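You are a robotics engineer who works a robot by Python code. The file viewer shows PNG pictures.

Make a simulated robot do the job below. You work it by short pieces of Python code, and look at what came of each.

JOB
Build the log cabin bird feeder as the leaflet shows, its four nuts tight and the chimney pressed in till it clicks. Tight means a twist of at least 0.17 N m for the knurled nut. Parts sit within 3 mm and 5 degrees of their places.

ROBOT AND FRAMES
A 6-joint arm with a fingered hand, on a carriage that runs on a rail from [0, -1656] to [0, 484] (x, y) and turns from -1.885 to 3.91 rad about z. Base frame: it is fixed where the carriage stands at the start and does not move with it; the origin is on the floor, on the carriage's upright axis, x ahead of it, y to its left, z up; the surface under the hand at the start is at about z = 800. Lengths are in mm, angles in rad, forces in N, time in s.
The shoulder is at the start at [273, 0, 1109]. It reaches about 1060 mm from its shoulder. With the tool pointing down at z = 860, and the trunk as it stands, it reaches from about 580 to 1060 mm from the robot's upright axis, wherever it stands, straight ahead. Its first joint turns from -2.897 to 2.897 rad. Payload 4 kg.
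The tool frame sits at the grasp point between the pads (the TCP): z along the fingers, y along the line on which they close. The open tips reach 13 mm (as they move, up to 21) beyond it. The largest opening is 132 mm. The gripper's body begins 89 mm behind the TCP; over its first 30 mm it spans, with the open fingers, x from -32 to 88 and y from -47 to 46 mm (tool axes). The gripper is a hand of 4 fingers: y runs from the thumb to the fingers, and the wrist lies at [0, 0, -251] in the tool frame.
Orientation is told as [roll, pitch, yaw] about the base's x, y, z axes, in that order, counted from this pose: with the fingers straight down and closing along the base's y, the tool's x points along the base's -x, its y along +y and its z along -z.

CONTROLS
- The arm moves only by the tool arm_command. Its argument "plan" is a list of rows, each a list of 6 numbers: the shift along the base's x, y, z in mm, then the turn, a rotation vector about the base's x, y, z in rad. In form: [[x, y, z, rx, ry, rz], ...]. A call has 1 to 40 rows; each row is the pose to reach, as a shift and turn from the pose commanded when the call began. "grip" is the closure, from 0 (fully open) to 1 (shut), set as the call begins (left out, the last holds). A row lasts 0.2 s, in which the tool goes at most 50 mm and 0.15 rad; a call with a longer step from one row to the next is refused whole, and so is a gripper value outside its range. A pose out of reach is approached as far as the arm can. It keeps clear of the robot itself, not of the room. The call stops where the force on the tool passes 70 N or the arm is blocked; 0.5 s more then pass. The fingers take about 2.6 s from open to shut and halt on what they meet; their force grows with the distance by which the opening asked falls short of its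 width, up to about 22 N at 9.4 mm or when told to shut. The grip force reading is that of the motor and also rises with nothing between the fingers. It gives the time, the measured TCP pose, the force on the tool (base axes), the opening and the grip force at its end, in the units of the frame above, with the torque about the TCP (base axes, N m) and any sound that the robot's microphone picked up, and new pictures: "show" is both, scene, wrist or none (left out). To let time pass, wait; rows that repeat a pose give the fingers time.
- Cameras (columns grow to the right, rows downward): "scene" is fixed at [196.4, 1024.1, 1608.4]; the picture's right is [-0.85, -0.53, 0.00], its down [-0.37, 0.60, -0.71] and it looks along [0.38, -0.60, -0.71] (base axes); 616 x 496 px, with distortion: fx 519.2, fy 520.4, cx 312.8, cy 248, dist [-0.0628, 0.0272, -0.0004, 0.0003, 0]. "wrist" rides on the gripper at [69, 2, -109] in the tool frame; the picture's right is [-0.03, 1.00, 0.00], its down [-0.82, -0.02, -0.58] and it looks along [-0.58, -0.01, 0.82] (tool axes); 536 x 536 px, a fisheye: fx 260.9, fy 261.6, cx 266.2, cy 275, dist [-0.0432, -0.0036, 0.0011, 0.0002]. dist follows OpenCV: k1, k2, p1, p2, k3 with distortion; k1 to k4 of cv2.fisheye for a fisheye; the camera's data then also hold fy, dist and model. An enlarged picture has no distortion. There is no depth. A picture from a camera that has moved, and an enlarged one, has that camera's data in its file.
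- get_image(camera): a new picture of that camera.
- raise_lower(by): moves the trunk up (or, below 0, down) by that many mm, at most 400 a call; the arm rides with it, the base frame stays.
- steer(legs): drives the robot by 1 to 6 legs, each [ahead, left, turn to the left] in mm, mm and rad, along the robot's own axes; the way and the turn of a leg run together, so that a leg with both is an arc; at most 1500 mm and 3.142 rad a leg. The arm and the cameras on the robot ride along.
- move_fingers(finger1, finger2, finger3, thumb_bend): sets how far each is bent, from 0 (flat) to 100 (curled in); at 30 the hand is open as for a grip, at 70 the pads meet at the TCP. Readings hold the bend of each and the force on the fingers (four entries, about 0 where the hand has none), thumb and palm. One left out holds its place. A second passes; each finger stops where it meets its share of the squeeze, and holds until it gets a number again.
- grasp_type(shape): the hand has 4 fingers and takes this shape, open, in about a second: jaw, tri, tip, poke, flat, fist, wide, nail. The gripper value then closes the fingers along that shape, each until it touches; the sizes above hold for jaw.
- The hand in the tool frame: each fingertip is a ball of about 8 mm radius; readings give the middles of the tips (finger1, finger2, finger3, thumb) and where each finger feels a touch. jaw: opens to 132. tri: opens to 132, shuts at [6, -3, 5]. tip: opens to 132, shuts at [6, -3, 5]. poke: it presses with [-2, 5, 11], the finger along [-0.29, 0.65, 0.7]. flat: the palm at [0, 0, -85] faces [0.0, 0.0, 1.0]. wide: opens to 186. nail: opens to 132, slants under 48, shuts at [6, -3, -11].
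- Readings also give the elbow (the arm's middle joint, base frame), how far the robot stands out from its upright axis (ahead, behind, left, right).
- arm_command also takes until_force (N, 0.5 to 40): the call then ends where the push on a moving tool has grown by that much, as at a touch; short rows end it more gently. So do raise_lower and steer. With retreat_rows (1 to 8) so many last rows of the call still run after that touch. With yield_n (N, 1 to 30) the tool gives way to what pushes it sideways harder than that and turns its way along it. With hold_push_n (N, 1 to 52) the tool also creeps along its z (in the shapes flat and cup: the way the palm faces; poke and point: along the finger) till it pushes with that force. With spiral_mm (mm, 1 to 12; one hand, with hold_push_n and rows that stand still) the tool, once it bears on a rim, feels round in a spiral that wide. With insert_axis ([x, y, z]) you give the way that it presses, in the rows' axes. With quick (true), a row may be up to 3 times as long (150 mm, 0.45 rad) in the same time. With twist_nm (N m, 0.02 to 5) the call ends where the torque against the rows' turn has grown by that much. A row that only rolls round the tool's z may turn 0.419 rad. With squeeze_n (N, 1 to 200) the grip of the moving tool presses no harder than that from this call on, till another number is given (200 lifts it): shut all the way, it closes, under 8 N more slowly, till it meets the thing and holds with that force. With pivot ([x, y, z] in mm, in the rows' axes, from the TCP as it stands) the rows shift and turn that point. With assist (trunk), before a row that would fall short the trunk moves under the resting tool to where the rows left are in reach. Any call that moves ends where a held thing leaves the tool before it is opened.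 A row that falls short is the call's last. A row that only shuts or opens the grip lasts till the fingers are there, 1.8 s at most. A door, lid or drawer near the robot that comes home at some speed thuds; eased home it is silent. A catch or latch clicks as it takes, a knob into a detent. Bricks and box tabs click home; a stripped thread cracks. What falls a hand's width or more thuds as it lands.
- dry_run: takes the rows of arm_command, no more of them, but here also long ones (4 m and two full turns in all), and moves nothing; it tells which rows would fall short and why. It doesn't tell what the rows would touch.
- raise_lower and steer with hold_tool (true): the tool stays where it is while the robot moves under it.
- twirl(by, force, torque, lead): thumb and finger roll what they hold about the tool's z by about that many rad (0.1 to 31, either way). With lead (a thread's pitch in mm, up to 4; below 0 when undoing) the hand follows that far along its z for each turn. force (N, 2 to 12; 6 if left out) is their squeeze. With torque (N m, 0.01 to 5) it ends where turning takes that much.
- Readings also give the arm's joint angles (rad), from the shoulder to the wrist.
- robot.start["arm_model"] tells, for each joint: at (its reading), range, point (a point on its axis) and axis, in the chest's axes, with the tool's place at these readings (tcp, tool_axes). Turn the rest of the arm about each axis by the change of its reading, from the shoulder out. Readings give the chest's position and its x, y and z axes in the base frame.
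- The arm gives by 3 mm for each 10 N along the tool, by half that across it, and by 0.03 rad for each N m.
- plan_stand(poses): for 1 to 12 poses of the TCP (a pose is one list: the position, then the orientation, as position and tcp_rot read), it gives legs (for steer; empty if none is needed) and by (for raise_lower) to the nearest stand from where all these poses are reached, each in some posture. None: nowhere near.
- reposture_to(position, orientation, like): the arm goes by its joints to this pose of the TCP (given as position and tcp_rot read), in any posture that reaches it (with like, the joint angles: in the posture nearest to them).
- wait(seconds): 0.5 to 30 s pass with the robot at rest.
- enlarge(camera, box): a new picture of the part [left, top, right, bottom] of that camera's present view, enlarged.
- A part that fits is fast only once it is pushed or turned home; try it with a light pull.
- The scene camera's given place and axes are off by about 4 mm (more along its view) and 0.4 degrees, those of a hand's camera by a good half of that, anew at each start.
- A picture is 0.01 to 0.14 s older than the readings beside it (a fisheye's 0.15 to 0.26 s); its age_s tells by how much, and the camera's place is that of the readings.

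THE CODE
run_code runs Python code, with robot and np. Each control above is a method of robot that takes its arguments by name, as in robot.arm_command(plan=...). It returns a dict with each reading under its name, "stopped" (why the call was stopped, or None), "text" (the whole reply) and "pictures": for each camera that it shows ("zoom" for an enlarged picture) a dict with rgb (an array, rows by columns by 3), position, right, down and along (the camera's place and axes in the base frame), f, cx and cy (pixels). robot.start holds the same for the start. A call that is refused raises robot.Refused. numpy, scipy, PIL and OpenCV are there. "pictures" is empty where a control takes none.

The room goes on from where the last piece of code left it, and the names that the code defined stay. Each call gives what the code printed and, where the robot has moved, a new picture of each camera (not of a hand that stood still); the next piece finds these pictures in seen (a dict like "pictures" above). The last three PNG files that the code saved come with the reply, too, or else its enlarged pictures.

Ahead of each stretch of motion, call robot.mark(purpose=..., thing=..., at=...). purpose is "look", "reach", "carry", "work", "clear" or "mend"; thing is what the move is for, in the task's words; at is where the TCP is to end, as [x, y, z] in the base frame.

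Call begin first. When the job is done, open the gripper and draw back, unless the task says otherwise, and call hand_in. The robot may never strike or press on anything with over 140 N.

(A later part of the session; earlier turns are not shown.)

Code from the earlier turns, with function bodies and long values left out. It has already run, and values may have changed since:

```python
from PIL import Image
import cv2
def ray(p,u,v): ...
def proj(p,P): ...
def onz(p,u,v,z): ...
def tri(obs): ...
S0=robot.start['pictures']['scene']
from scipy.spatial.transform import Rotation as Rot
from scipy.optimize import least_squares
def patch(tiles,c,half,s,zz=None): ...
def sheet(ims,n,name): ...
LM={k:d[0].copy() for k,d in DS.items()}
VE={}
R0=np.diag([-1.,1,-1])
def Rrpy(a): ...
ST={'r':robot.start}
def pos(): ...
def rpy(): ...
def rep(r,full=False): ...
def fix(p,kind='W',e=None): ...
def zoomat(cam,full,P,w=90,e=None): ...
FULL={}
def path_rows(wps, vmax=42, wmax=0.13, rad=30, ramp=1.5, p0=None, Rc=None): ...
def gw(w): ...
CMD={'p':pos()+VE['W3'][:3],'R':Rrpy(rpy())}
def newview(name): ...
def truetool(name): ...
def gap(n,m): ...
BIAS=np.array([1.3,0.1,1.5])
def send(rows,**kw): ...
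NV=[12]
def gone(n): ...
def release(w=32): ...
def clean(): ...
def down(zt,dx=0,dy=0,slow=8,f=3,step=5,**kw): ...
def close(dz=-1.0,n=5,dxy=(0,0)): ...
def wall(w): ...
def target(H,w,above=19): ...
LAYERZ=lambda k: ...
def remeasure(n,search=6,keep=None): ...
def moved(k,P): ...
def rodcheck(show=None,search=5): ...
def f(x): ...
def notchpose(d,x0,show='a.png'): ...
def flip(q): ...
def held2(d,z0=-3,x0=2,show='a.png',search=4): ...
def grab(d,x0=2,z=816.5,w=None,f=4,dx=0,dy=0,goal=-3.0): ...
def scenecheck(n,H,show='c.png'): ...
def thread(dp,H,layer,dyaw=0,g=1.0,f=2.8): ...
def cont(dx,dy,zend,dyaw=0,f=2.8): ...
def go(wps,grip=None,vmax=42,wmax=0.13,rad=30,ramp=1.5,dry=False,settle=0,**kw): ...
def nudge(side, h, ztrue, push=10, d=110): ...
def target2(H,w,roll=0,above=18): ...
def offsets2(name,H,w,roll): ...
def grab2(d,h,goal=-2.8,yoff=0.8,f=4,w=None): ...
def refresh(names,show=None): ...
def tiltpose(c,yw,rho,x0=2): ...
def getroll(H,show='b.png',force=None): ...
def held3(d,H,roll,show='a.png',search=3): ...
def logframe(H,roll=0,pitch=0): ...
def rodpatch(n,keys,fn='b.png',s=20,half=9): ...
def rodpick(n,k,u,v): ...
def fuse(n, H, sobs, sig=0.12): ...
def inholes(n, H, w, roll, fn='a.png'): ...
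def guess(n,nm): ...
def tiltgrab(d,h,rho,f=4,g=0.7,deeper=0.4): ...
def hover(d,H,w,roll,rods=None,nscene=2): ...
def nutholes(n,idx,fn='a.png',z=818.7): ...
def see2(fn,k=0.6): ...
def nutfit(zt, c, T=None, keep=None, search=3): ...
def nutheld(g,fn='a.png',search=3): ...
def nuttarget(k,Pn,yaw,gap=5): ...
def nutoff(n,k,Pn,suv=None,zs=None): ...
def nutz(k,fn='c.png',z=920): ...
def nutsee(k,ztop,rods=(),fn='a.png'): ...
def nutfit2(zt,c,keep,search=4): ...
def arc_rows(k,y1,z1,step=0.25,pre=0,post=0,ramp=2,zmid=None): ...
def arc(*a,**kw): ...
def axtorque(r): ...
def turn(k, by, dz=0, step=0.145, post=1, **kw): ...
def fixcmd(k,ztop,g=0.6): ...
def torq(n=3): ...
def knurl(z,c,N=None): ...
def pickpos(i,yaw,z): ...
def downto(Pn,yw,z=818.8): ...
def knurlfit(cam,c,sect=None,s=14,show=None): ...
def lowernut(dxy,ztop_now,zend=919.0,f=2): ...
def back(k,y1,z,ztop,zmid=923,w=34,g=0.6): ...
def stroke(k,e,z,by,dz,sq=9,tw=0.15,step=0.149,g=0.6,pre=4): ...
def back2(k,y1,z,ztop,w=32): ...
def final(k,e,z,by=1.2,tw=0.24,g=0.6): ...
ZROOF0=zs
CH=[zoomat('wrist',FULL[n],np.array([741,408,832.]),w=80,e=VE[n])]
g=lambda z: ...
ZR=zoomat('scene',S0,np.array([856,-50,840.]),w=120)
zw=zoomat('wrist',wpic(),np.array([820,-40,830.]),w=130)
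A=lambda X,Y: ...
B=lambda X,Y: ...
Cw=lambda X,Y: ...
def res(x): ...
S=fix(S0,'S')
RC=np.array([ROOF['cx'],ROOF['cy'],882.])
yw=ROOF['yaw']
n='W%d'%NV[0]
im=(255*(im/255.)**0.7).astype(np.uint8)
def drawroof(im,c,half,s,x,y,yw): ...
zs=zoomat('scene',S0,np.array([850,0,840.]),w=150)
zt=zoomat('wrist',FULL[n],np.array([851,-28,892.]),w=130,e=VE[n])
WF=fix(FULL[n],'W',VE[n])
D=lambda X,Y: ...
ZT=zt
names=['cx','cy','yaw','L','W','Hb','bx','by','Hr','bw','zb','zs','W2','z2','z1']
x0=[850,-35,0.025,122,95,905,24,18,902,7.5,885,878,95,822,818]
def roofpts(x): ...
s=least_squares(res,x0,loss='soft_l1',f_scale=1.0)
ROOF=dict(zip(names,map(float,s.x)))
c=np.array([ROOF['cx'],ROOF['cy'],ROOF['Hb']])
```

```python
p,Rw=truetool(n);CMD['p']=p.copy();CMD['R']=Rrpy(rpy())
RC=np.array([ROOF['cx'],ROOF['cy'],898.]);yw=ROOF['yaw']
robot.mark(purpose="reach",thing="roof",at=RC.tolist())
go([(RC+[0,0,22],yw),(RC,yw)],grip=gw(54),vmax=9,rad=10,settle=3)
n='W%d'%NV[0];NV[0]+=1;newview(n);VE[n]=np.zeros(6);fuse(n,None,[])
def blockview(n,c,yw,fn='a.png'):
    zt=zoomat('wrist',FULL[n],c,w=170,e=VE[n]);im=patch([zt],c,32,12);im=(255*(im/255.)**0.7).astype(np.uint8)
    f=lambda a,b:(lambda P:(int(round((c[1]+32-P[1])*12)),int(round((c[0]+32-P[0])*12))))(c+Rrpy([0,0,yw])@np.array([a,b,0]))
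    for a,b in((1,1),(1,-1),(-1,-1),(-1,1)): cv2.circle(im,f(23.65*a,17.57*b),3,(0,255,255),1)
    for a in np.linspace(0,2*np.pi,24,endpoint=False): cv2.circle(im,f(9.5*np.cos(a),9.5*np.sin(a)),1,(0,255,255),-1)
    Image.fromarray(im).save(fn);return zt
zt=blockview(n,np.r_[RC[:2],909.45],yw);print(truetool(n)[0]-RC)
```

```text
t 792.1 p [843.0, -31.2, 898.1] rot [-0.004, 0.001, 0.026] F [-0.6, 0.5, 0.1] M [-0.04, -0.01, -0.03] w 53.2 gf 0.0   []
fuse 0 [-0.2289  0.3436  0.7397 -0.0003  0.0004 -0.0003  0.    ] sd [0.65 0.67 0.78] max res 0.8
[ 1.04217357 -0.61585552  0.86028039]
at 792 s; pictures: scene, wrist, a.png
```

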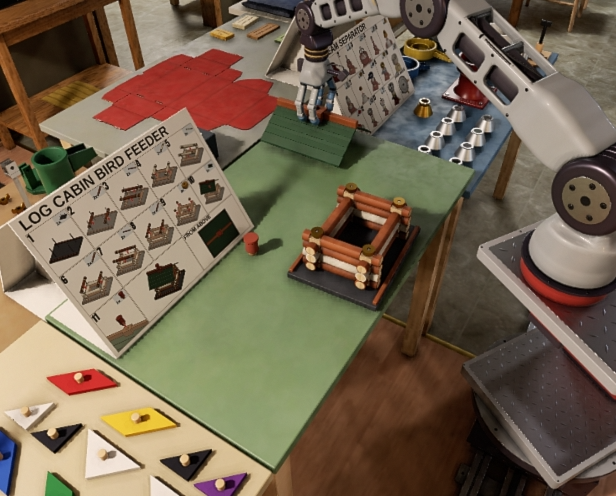

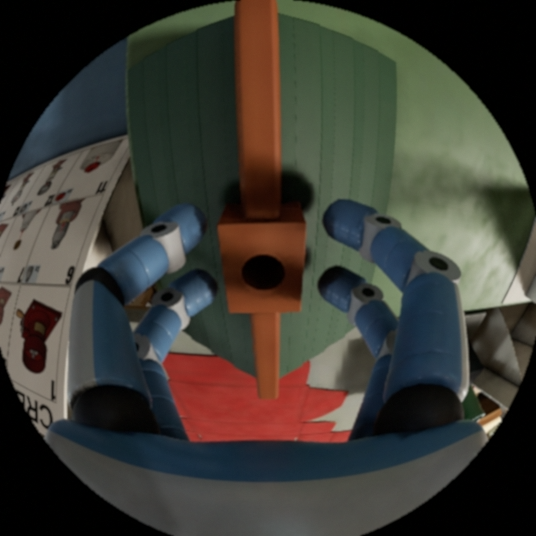

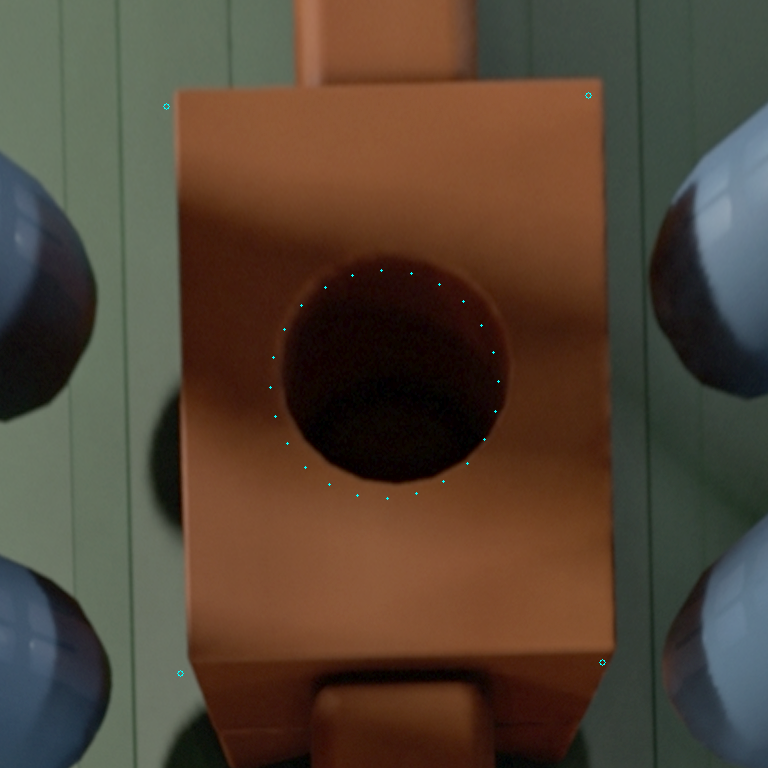

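```python
r=send([[0]*6]*7,grip=1.0,squeeze_n=200);print(r['finger forces'],r['touch'],r.get('mean force'))
ff=r['finger forces']
if min(ff[0],ff[1],ff[2],ff[4])>3:
    robot.mark(purpose="carry",thing="roof",at=[539.2,294.8,1030])
    r=go([(CMD['p']+[0,0,15],None),(CMD['p']+[-3,10,60],None)],vmax=14,ramp=2,settle=2);print(r.get('mean force'),r['finger forces'],r['touch'])
    zs=zoomat('scene',S0,np.array([850,0,890.]),w=150)
```

```text
t 794.5 p [842.9, -31.3, 897.6] rot [-0.002, 0.001, 0.026] F [1.0, -0.3, 0.6] M [0.03, 0.01, 0.0] w 31.3 gf 21.5   []
[19.4, 19.1, 18.8, 0.0, 19.9, 0.0] [[18.1, 17.8, 5.6], [-18.3, 18.3, 4.6], [-18.0, -18.4, 4.6], [17.7, -18.2, 5.2]] [0.03, -0.25, 0.07]
t 796.4 p [840.1, -21.2, 957.5] rot [-0.004, 0.001, 0.026] F [-0.5, 0.4, -3.0] M [-0.02, 0.05, -0.02] w 31.3 gf 22.5   []
[-0.27, -0.13, -2.49] [19.3, 19.1, 18.8, 0.1, 19.8, 0.1] [[17.9, 17.9, 4.5], [-18.1, 18.1, 4.7], [-18.6, -18.7, 5.5], [18.0, -17.8, 4.9]]
at 796 s; pictures: scene, wrist, 1761_zoom.png
```

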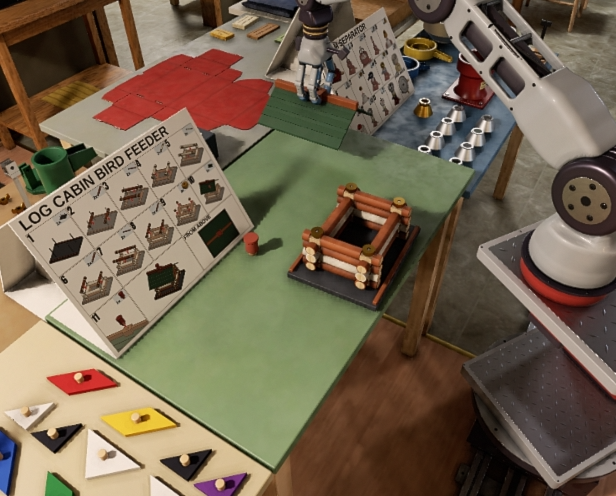

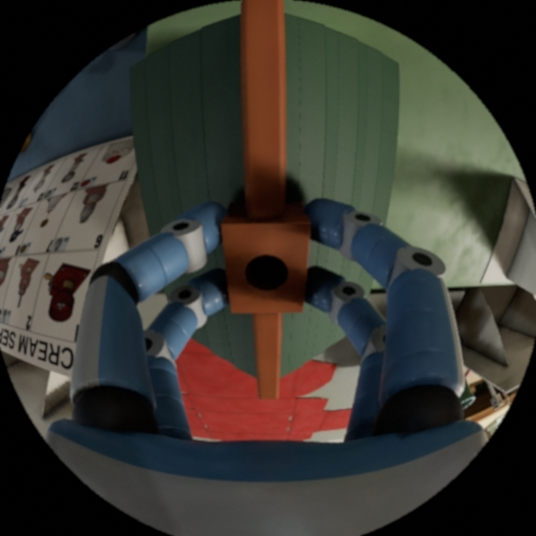

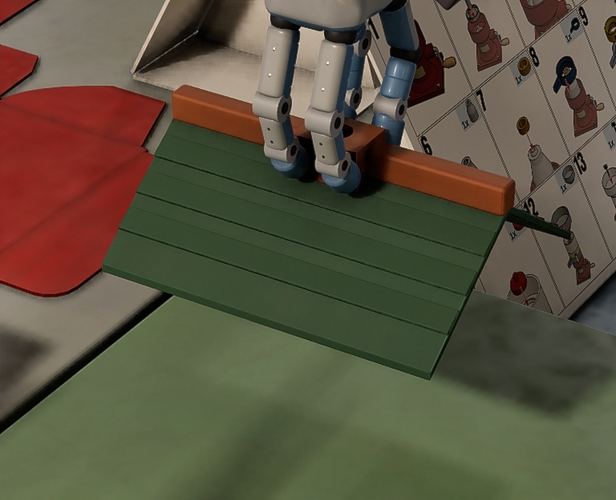

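```python
CC=np.mean([LM['rod%s_t'%a][:2] for a in('FL','FR','NL','NR')],0)
dl=(LM['rodFR_t']+LM['rodNR_t']-LM['rodFL_t']-LM['rodNL_t'])[:2];YL=np.arctan2(dl[1],dl[0]);print(CC,YL)
wps=[([825,30,1020],0.0),([690,170,1040],-0.8),(np.r_[CC,1040],YL),(np.r_[CC,1026],YL)]
rows=path_rows(wps,32,0.11,40,2.5,CMD['p'],CMD['R']);print(len(rows));print(robot.dry_run(plan=rows.tolist())['text'])
r=go(wps,vmax=32,wmax=0.11,rad=40,ramp=2.5,settle=3);print(r.get('mean force'),r['finger forces'])
zs=zoomat('scene',S0,np.r_[CC,950],w=170);Image.fromarray(cv2.resize(g(zs),None,fx=2,fy=2,interpolation=cv2.INTER_CUBIC)).save('a.png')
```

```text
[539.15992383 294.7579429 ] -1.4951628022661096
19
every row is in reach
fingertips at the last pose, as now bent (base frame): [[560.0, 313.0, 1019.0], [562.0, 277.0, 1019.0], [517.0, 274.0, 1019.0], [515.0, 310.0, 1019.0]]
t 801.1 p [538.4, 294.3, 1023.7] rot [0.002, 0.002, -1.489] F [-0.3, -0.6, -2.4] M [-0.04, 0.05, 0.01] w 31.3 gf 21.7   []
[0.17, 0.3, -2.5] [19.3, 19.1, 18.6, 0.0, 19.8, 0.0]
at 801 s; pictures: scene, wrist, a.png
```

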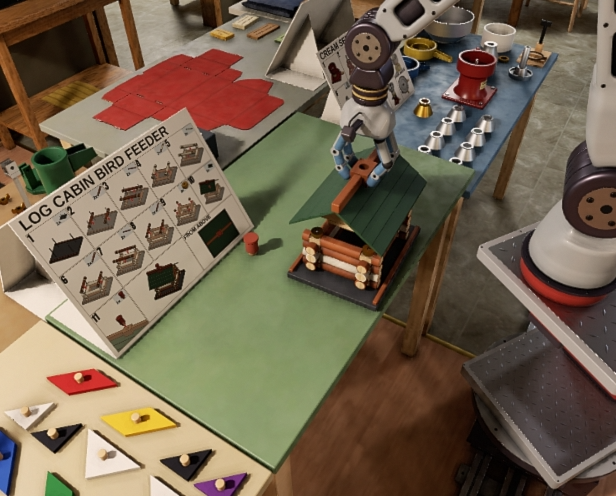

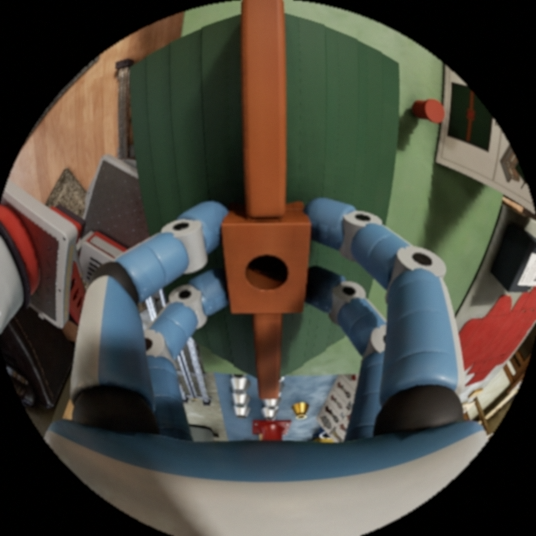

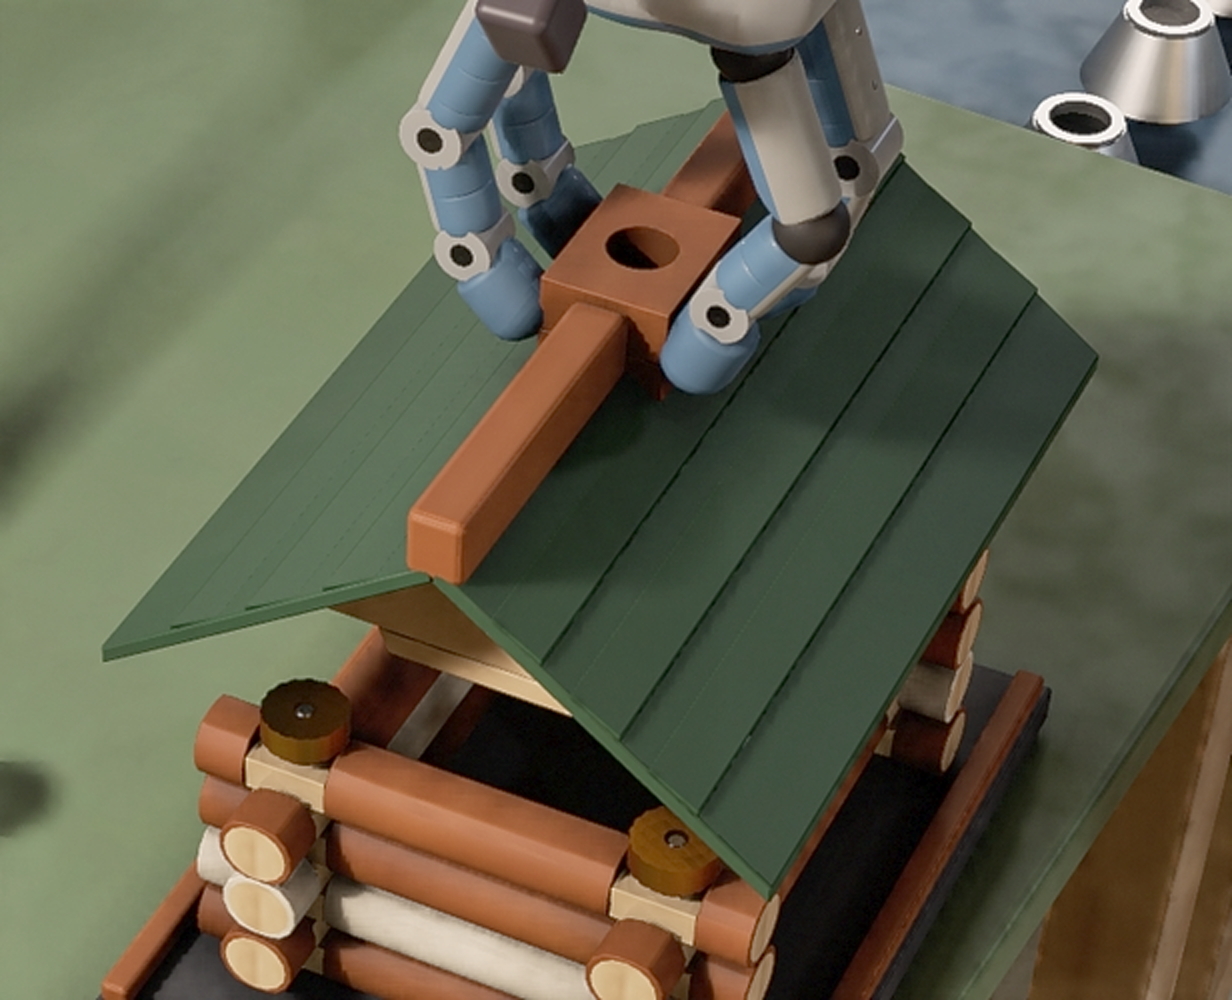

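```python
ZS=zs
z1=zoomat('scene',S0,np.r_[CC+[0,68],945],w=62);z2=zoomat('scene',S0,np.r_[CC,1036],w=50)
Image.fromarray(cv2.resize(g(z1),None,fx=2,fy=2,interpolation=cv2.INTER_CUBIC)).save('a.png');Image.fromarray(cv2.resize(g(z2),None,fx=2,fy=2,interpolation=cv2.INTER_CUBIC)).save('b.png')
n='W%d'%NV[0];NV[0]+=1;newview(n);VE[n]=np.zeros(6);fuse(n,None,[])
p,Rw=truetool(n);print(p,Rot.from_matrix(Rw@R0.T).as_euler('xyz'))
zt=blockview(n,np.r_[CC,p[2]+10.7],YL,'c.png')
```

```text
fuse 0 [ 0.7556  0.4492 -0.6267  0.0002 -0.0008 -0.      0.    ] sd [0.78 0.69 0.74] max res 0.9
[ 538.94444759  293.9508038  1025.82666784] [ 0.00046592  0.00211444 -1.48877478]
at 801 s; pictures: a.png, b.png, c.png
```

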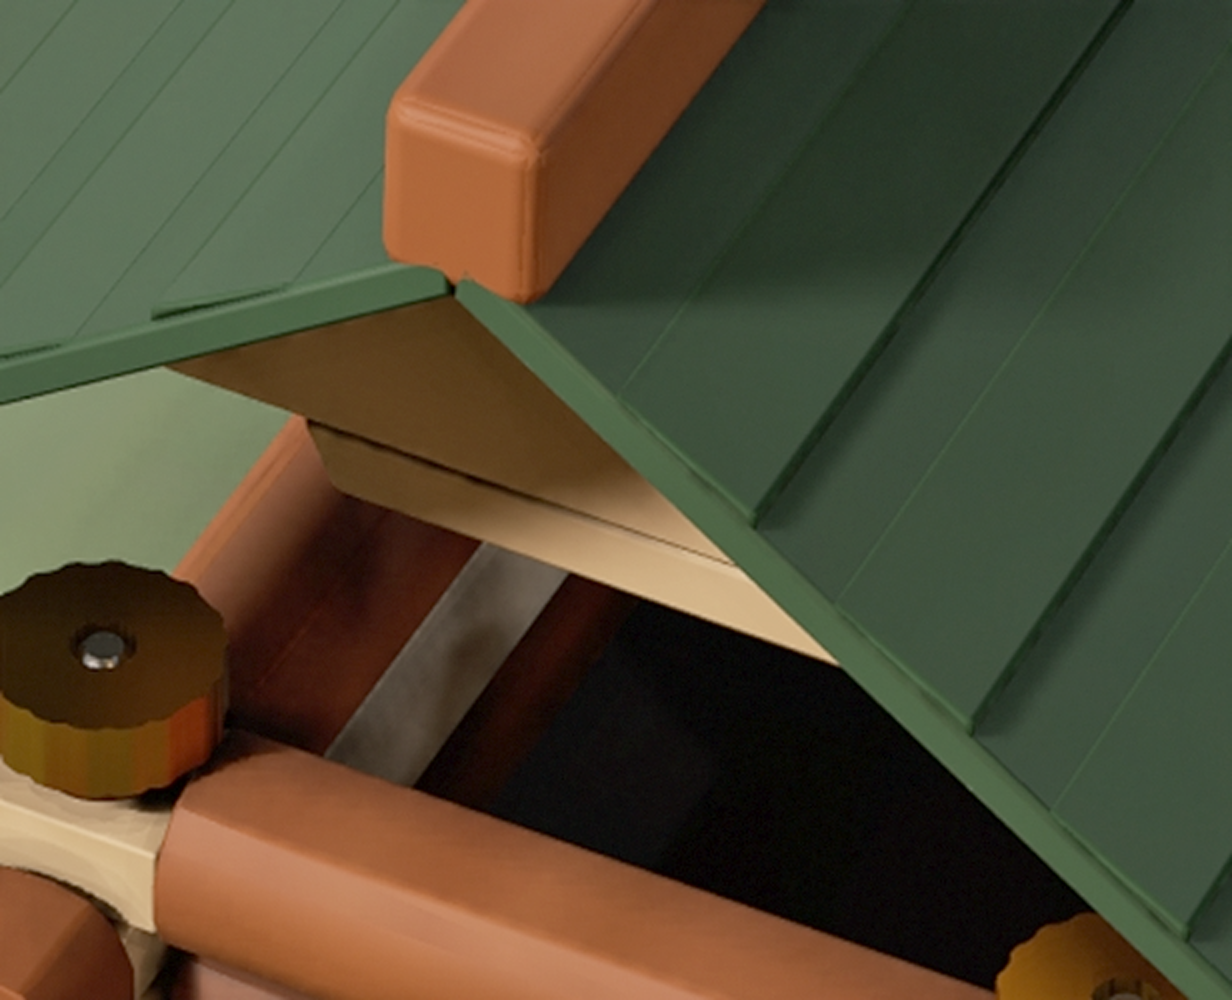

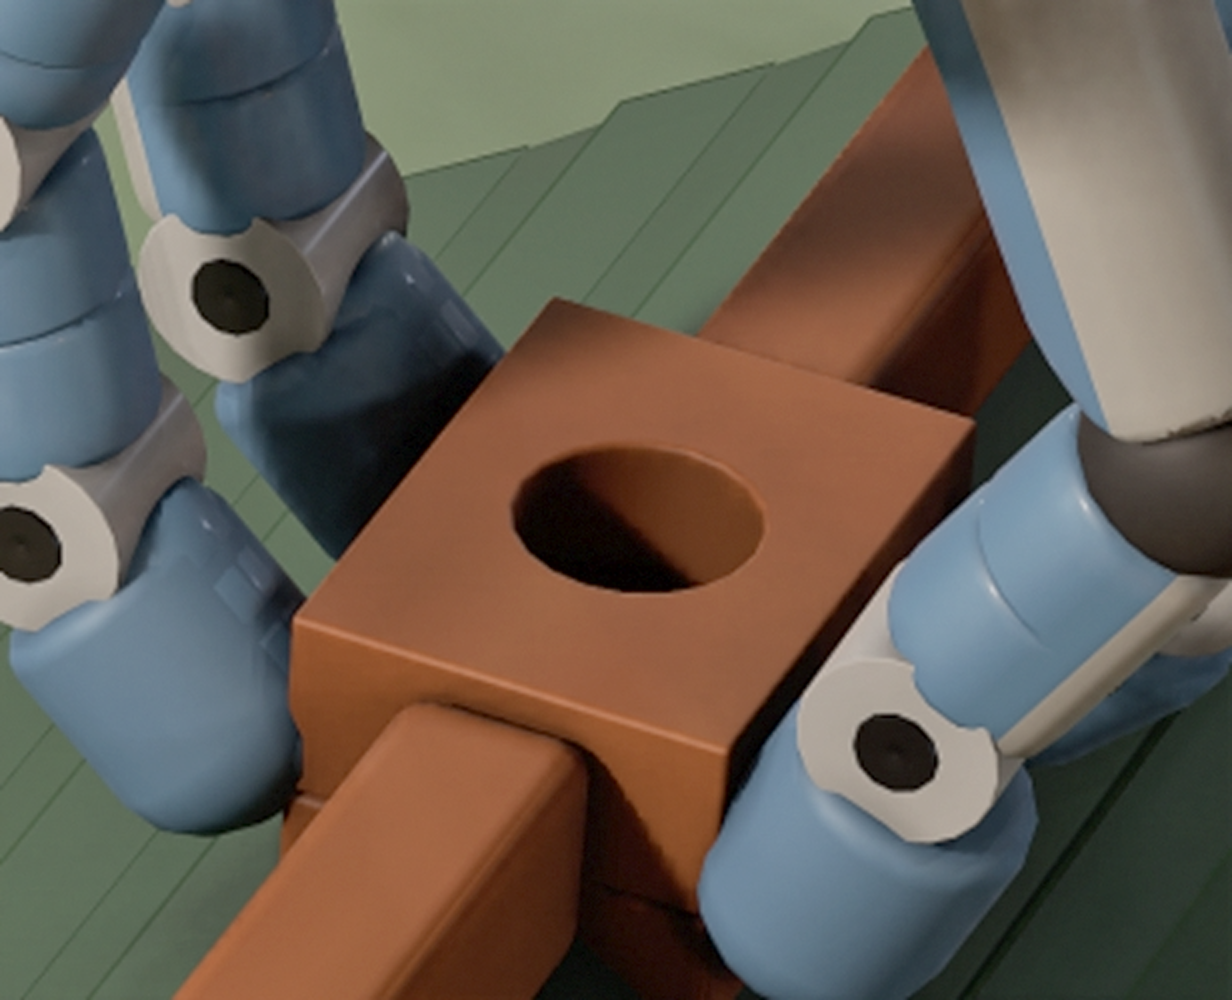

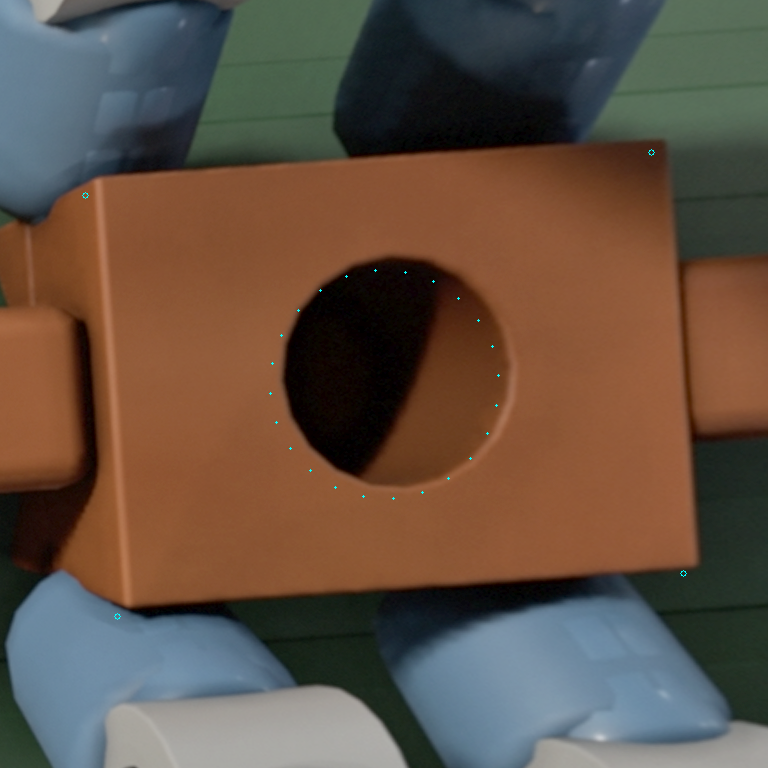

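```python
RF=ROOF;Hb=RF['Hb']
def rloc(a,b,z): return np.array([a,b,z-Hb])
MOD=dict(eNL_t=rloc(-RF['L'],RF['W2'],RF['z2']),eNL_b=rloc(-RF['L'],RF['W'],RF['z1']),eNR_b=rloc(-RF['L'],-RF['W'],RF['z1']),eFR_t=rloc(RF['L'],-RF['W2'],RF['z2']),
  b1=rloc(-RF['bx'],RF['by'],Hb),b2=rloc(RF['bx'],RF['by'],Hb),b3=rloc(RF['bx'],-RF['by'],Hb),b4=rloc(-RF['bx'],-RF['by'],Hb),h=rloc(0,0,Hb))
def fitroof(obs,z0,sz=0.8):
    def f(x):
        R=Rrpy(x[3:]);return np.r_[np.concatenate([w*(np.array(proj(c,x[:3]+R@MOD[k]))-uv) for c,uv,k,w in obs]),(x[2]-z0)/sz]
    s=least_squares(f,np.r_[CC,z0,0,0,YL],loss='soft_l1');print('roof-cabin',np.round(s.x[:2]-CC,2),'z',round(s.x[2],2),'rp',np.round(s.x[3:5],4),'dyaw',round(s.x[5]-YL,4),'sd',np.round(np.sqrt(np.diag(np.linalg.inv(s.jac.T@s.jac))),3));print(np.round(s.fun,1));return s.x
obs=[(ZS,B(104,646),'eNL_t',1.5),(ZS,B(103,660),'eNL_b',1.5),(ZS,B(769,897),'eNR_b',1.5),(ZS,B(1099,357),'eFR_t',1.5),(z2,B(295,621),'b1',.6),(z2,B(555,297),'b2',.6),(z2,B(975,421),'b3',.6),(z2,B(727,751),'b4',.6),(z2,B(639,518),'h',.6)]
x=fitroof(obs,p[2]+10.7)
print('rod check',np.array(proj(ZS,LM['rodFL_t']))*2+.5,np.array(proj(ZS,LM['rodNL_t']))*2+.5)
R=Rrpy(x[3:])
for uv in [(345,493),(838,665)]:
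    P=onz(z1,*B(*uv),x[2]-106.5);print('tongue bottom',np.round(R.T@(P-x[:3]),1))
for a0 in (-66,-68,-72,-76):
  out=[]
  for uv in [(307,420),(165,368),(735,567),(333,482)]:
    d=R.T@ray(z1,*B(*uv));o=R.T@(np.array(z1['position'])-x[:3]);t=(a0-o[0])/d[0];out.append(np.round(o+t*d,1))
  print(a0,out)
```

```text
roof-cabin [-0.9  -1.38] z 1035.48 rp [-0.0015  0.0049] dyaw -0.0082 sd [0.477 0.923 0.755 0.003 0.003 0.002]
[-0.3  0.8 -0.  -0.3  0.3  2.8  0.  -0.1  0.5 -1.4  0.5  0.2 -0.2  0.1 -0.8 -0.9 -0.1  0.  -1.3]
rod check [305.17053693 709.63538663] [676.71614907 840.92262492]
tongue bottom [ -63.4   37.9 -106.8]
tongue bottom [ -63.2  -15.5 -106.8]
-66 [array([-66. ,  41. , -96.4]), array([-66. ,  56.7, -96.1]), array([-66. ,  -5.3, -96.2]), array([ -66. ,   38. , -103.3])]
-68 [array([-68. ,  40. , -94.5]), array([-68. ,  55.6, -94.2]), array([-68. ,  -6.1, -94.2]), array([ -68. ,   37. , -101.3])]
-72 [array([-72. ,  38. , -90.6]), array([-72. ,  53.6, -90.3]), array([-72. ,  -7.8, -90.3]), array([-72. ,  35.1, -97.4])]
-76 [array([-76. ,  36.1, -86.7]), array([-76. ,  51.5, -86.4]), array([-76. ,  -9.5, -86.4]), array([-76. ,  33.1, -93.4])]
at 801 s; pictures: none, as the robot has not moved
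```

```python
robot.mark(purpose="carry",thing="roof",at=[539.2,294.8,981])
def lowerroof(dxy,dyaw,D,step=3,f=3,post=0,tilt=(0,0)):
    nn=int(np.ceil(D/step));rows=[]
    for j in range(1,nn+1):
        a=min(1,j/2);rows.append([dxy[0]*a,dxy[1]*a,-D*j/nn,tilt[0]*a,tilt[1]*a,dyaw*a])
    return send(rows+rows[-1:]*post,until_force=f)
zr0=pos()[2]
r=lowerroof([0.8,1.1],0.007,20,post=2,tilt=(0.001,-0.003))
ZS=zoomat('scene',S0,np.r_[CC,935],w=170);Image.fromarray(cv2.resize(g(ZS),None,fx=2,fy=2,interpolation=cv2.INTER_CUBIC)).save('a.png')
z2=zoomat('scene',S0,np.r_[CC,1016],w=50);Image.fromarray(cv2.resize(g(z2),None,fx=2,fy=2,interpolation=cv2.INTER_CUBIC)).save('b.png')
z1=zoomat('scene',S0,np.r_[CC+[30,72],918],w=50);Image.fromarray(cv2.resize(g(z1),None,fx=2,fy=2,interpolation=cv2.INTER_CUBIC)).save('c.png')
```

```text
t 803.1 p [538.9, 294.8, 1004.3] rot [0.003, 0.004, -1.481] F [0.8, -0.4, -2.3] M [-0.01, -0.02, 0.03] w 31.3 gf 21.5   []
at 803 s; pictures: scene, wrist, a.png, b.png, c.png
```

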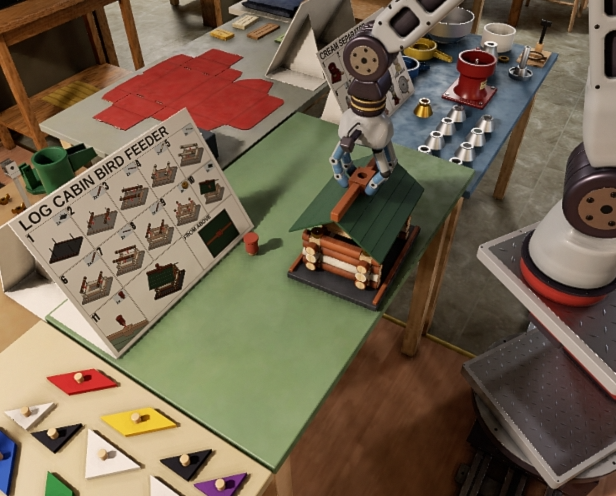

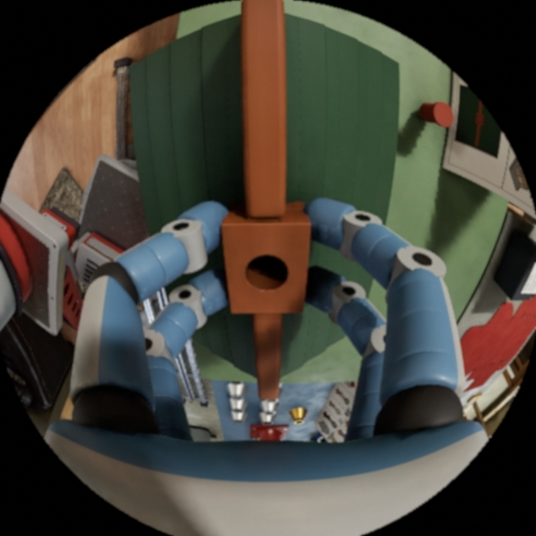

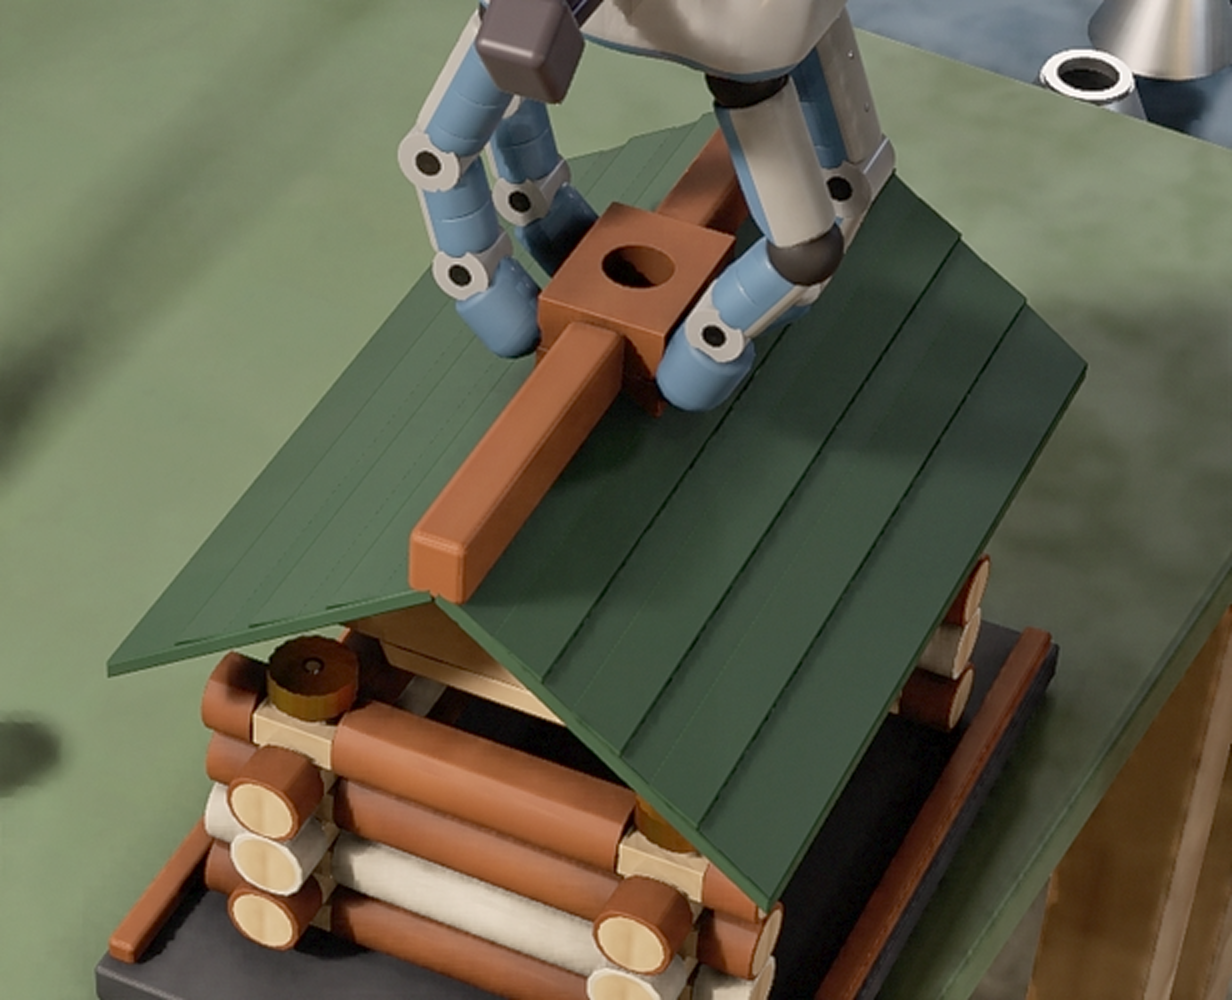

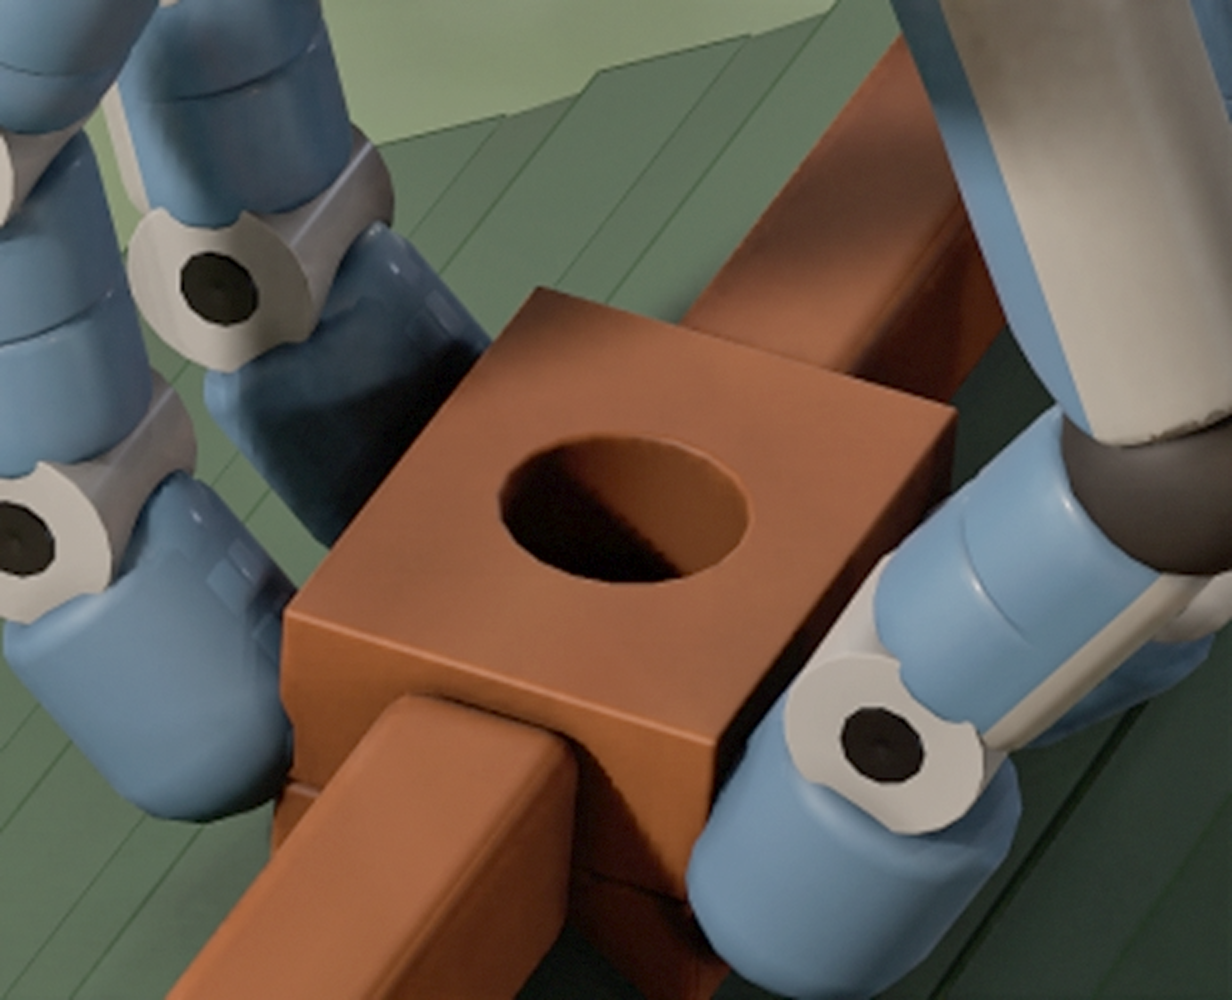

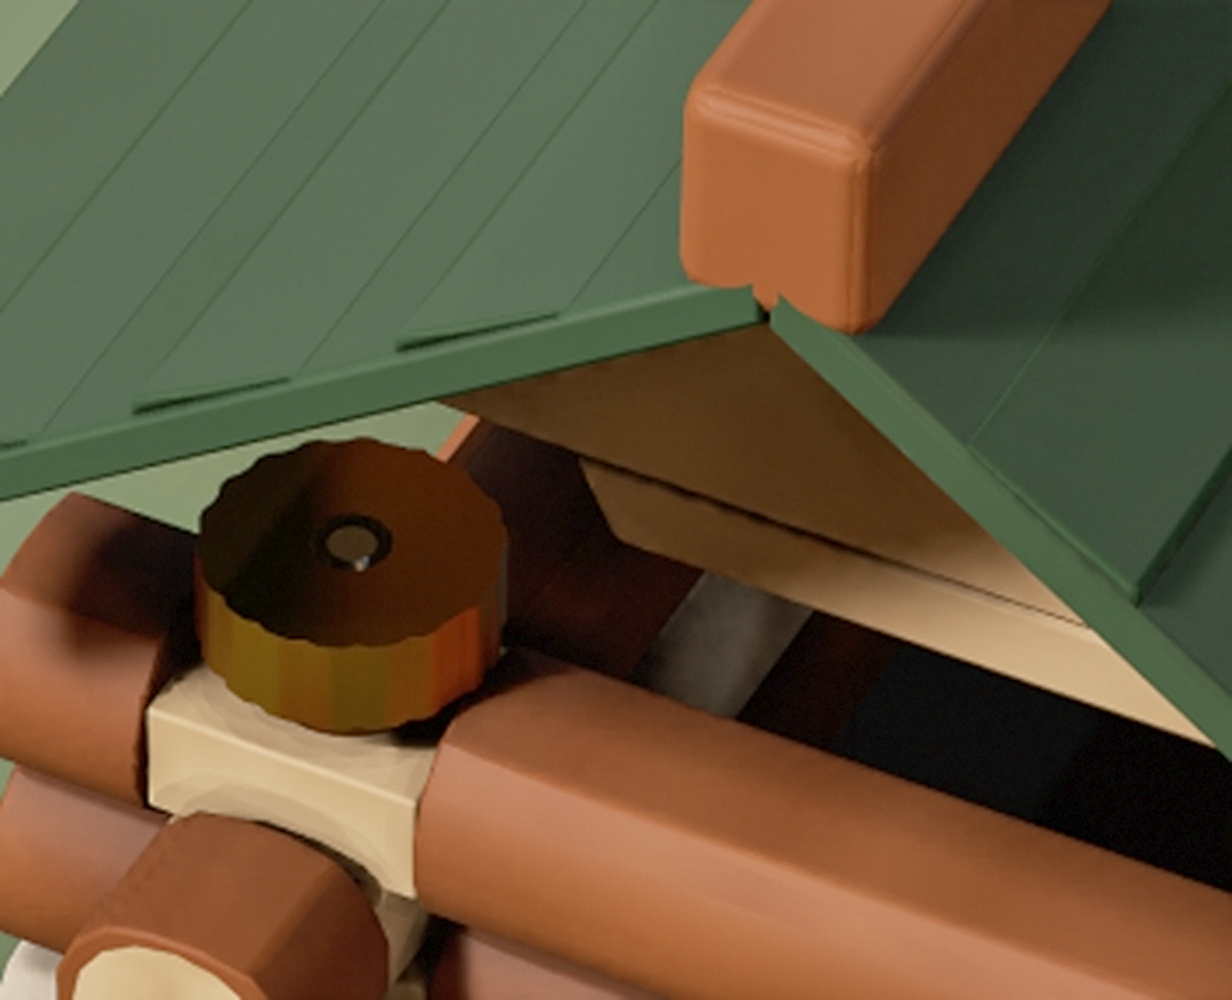

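```python
obs=[(ZS,B(108,663),'eNL_t',1.5),(ZS,B(108,677),'eNL_b',1.5),(ZS,B(766,912),'eNR_b',1.5),(ZS,B(1088,366),'eFR_t',1.5),(z2,B(286,611),'b1',.6),(z2,B(538,287),'b2',.6),(z2,B(956,409),'b3',.6),(z2,B(713,744),'b4',.6),(z2,B(624,508),'h',.6)]
x=fitroof(obs,pos()[2]+12.0)
```

```text
roof-cabin [0.32 0.31] z 1016.15 rp [-0.0022  0.0049] dyaw 0.0002 sd [0.367 0.691 0.6   0.003 0.003 0.002]
[ 0.1  0.1 -0.3 -1.3  1.5  0.8  0.2 -0.2  0.2 -0.1  0.6  0.2 -0.6  0.4 -0.8 -0.9 -0.2  0.5 -0.2]
at 803 s; pictures: none, as the robot has not moved
```

```python
r=lowerroof([-0.15,-0.1],0.0,32,step=2.5,f=3.5,tilt=(0.001,-0.002));print('block top about',pos()[2]+11.85)
r=robot.wait(seconds=0.5);rep(r);print(r['mean force'])
ZS=zoomat('scene',S0,np.r_[CC,915],w=170);Image.fromarray(cv2.resize(g(ZS),None,fx=2,fy=2,interpolation=cv2.INTER_CUBIC)).save('a.png')
z2=zoomat('scene',S0,np.r_[CC,pos()[2]+12],w=50);Image.fromarray(cv2.resize(g(z2),None,fx=2,fy=2,interpolation=cv2.INTER_CUBIC)).save('b.png')
```

```text
t 806.1 p [539.3, 293.8, 980.8] rot [0.001, 0.004, -1.481] F [-0.3, 0.5, -1.3] M [-0.01, 0.04, -0.01] w 29.7 gf 22.1 STOP stopped in row 12: the force on the tool changed by as much as was asked; the commanded pose now lies on the row's line, as far along as the tool got []
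block top about 992.65
t 806.6 p [539.3, 293.8, 980.8] rot [0.001, 0.004, -1.481] F [-1.0, -0.9, -1.6] M [-0.03, 0.06, -0.01] w 29.7 gf 22.0   []
[0.0, 0.17, -1.26]
at 807 s; pictures: scene, wrist, a.png, b.png
```

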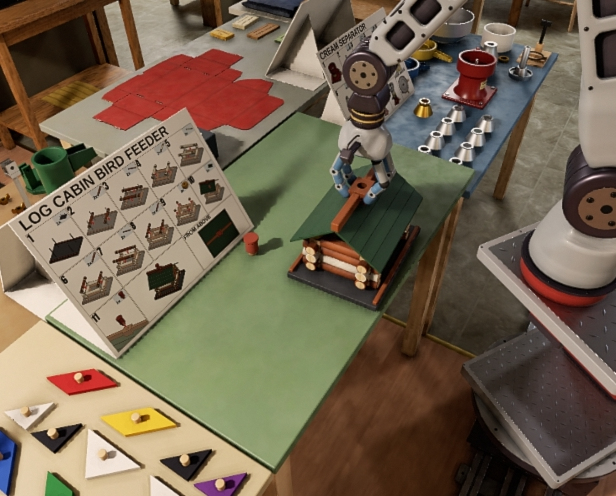

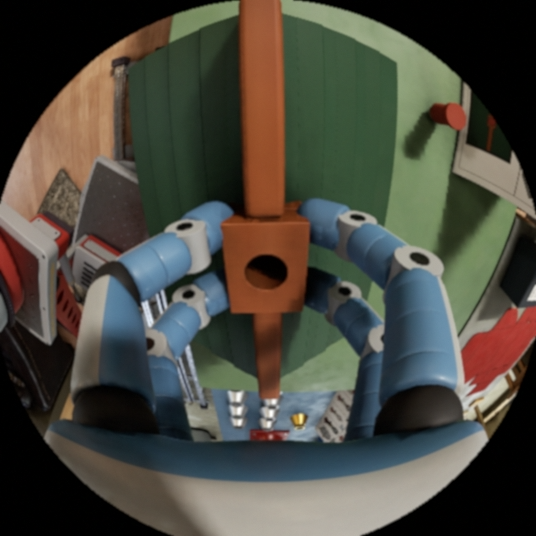

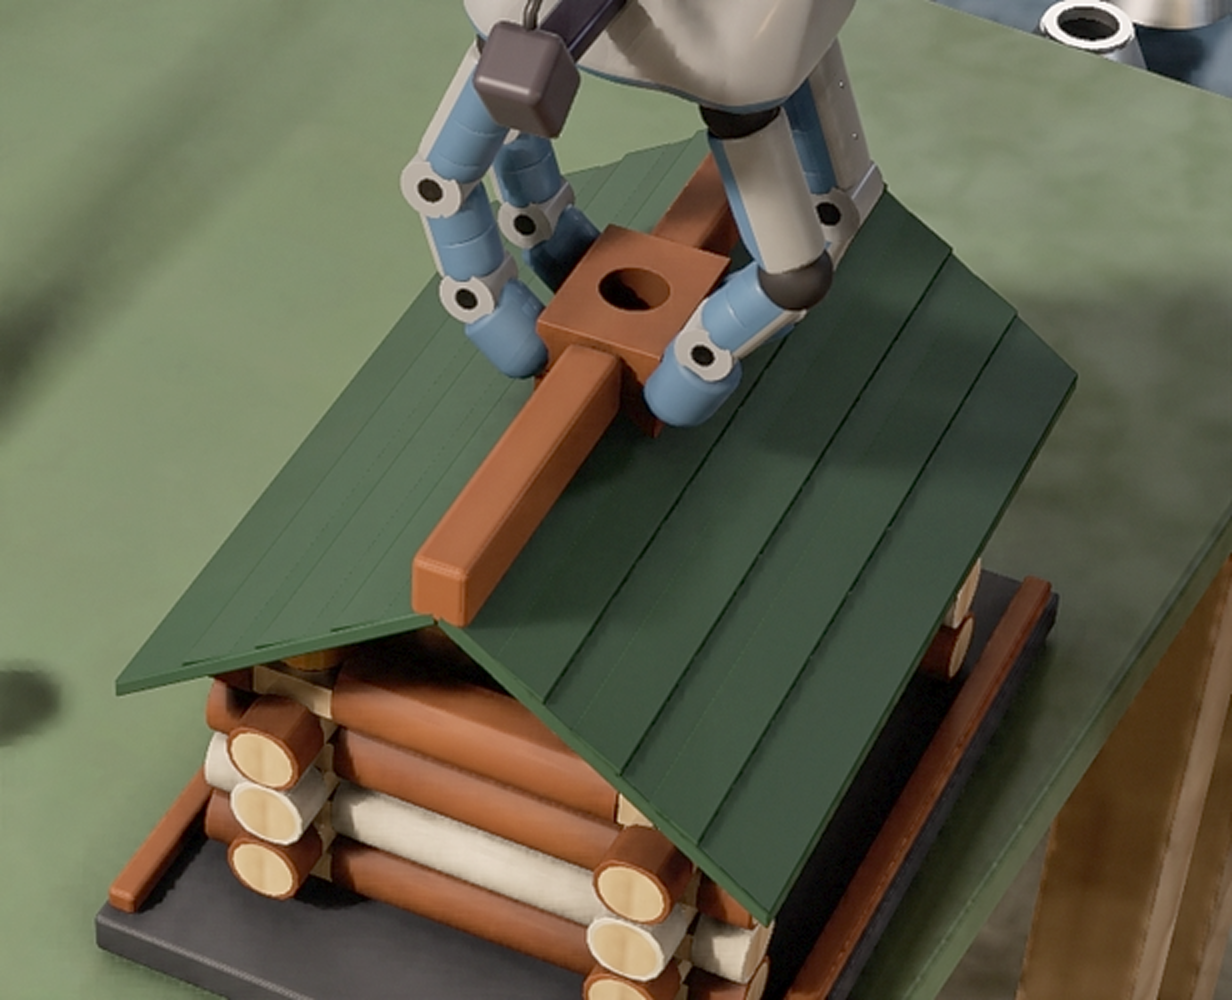

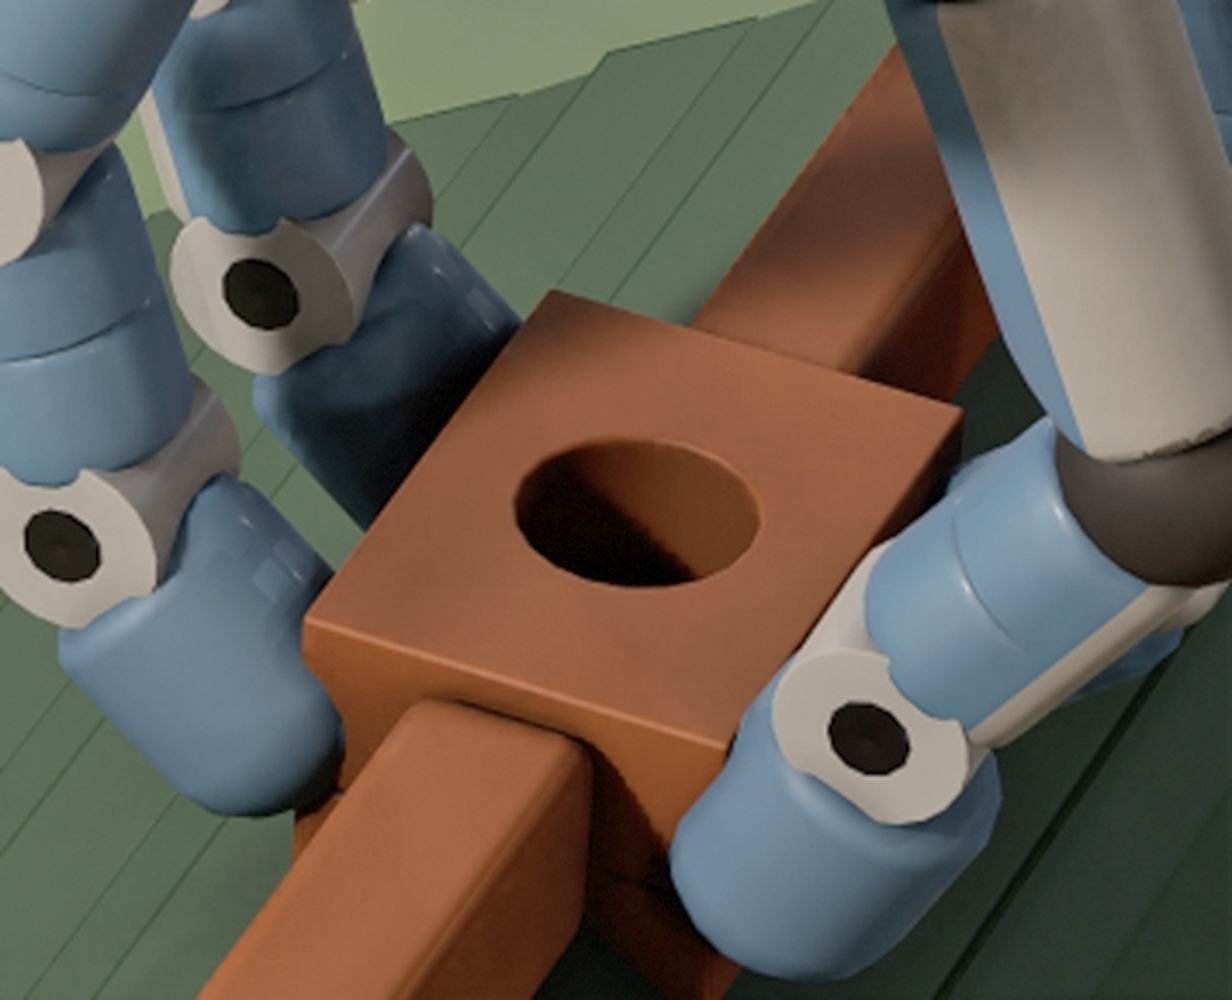

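```python
obs=[(ZS,B(117,683),'eNL_t',1.5),(ZS,B(117,696),'eNL_b',1.5),(ZS,B(766,926),'eNR_b',1.5),(ZS,B(1078,376),'eFR_t',1.5),(z2,B(306,618),'b1',.6),(z2,B(553,290),'b2',.6),(z2,B(963,409),'b3',.6),(z2,B(727,749),'b4',.6),(z2,B(638,513),'h',.6)]
x=fitroof(obs,pos()[2]+11.9)
print([l for l in ST['r']['text'].split('\n') if 'sound' in l or 'click' in l])
zc=zoomat('scene',S0,np.array([741,408,828.]),w=50)
T,res_=tri([(CH[0],381,418),(CH[1],931-616,355),(zc,1563-1232,193)]);print(T,res_)
def drawcyl(cam,c,rings):
    im=g(cam).copy()
    for zz,rr,col in rings:
        for a in np.linspace(0,2*np.pi,40,endpoint=False):
            u,v=proj(cam,np.r_[c[:2]+rr*np.array([np.cos(a),np.sin(a)]),zz]);cv2.circle(im,(int(round(u)),int(round(v))),1,col,-1)
    return im
rings=[(T[2],15.5,(0,255,255)),(T[2]-6,15.5,(255,255,0)),(T[2]-34,13,(0,0,255)),(803,8.5,(255,255,255))]
Image.fromarray(cv2.resize(np.hstack([drawcyl(zc,T,rings)[60:460,200:480],drawcyl(CH[1],T,rings)[136:536,210:510]]),None,fx=2.5,fy=2.5,interpolation=cv2.INTER_CUBIC)).save('a.png')
```

```text
roof-cabin [-0.48  0.37] z 992.28 rp [-0.0069  0.0019] dyaw 0.0071 sd [0.389 0.743 0.668 0.003 0.003 0.003]
[-0.1 -0.  -0.4 -0.9  1.8  1.   0.4 -0.2  0.4  0.   0.   0.1 -0.4  0.5 -0.5 -1.  -0.2  0.1 -0.5]
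[]
[733.62935888 411.56098243 852.05930598] [array([4.1, 2.3]), array([-1.1,  0.3]), array([-3.7, -3.3])]
at 807 s; pictures: a.png
```

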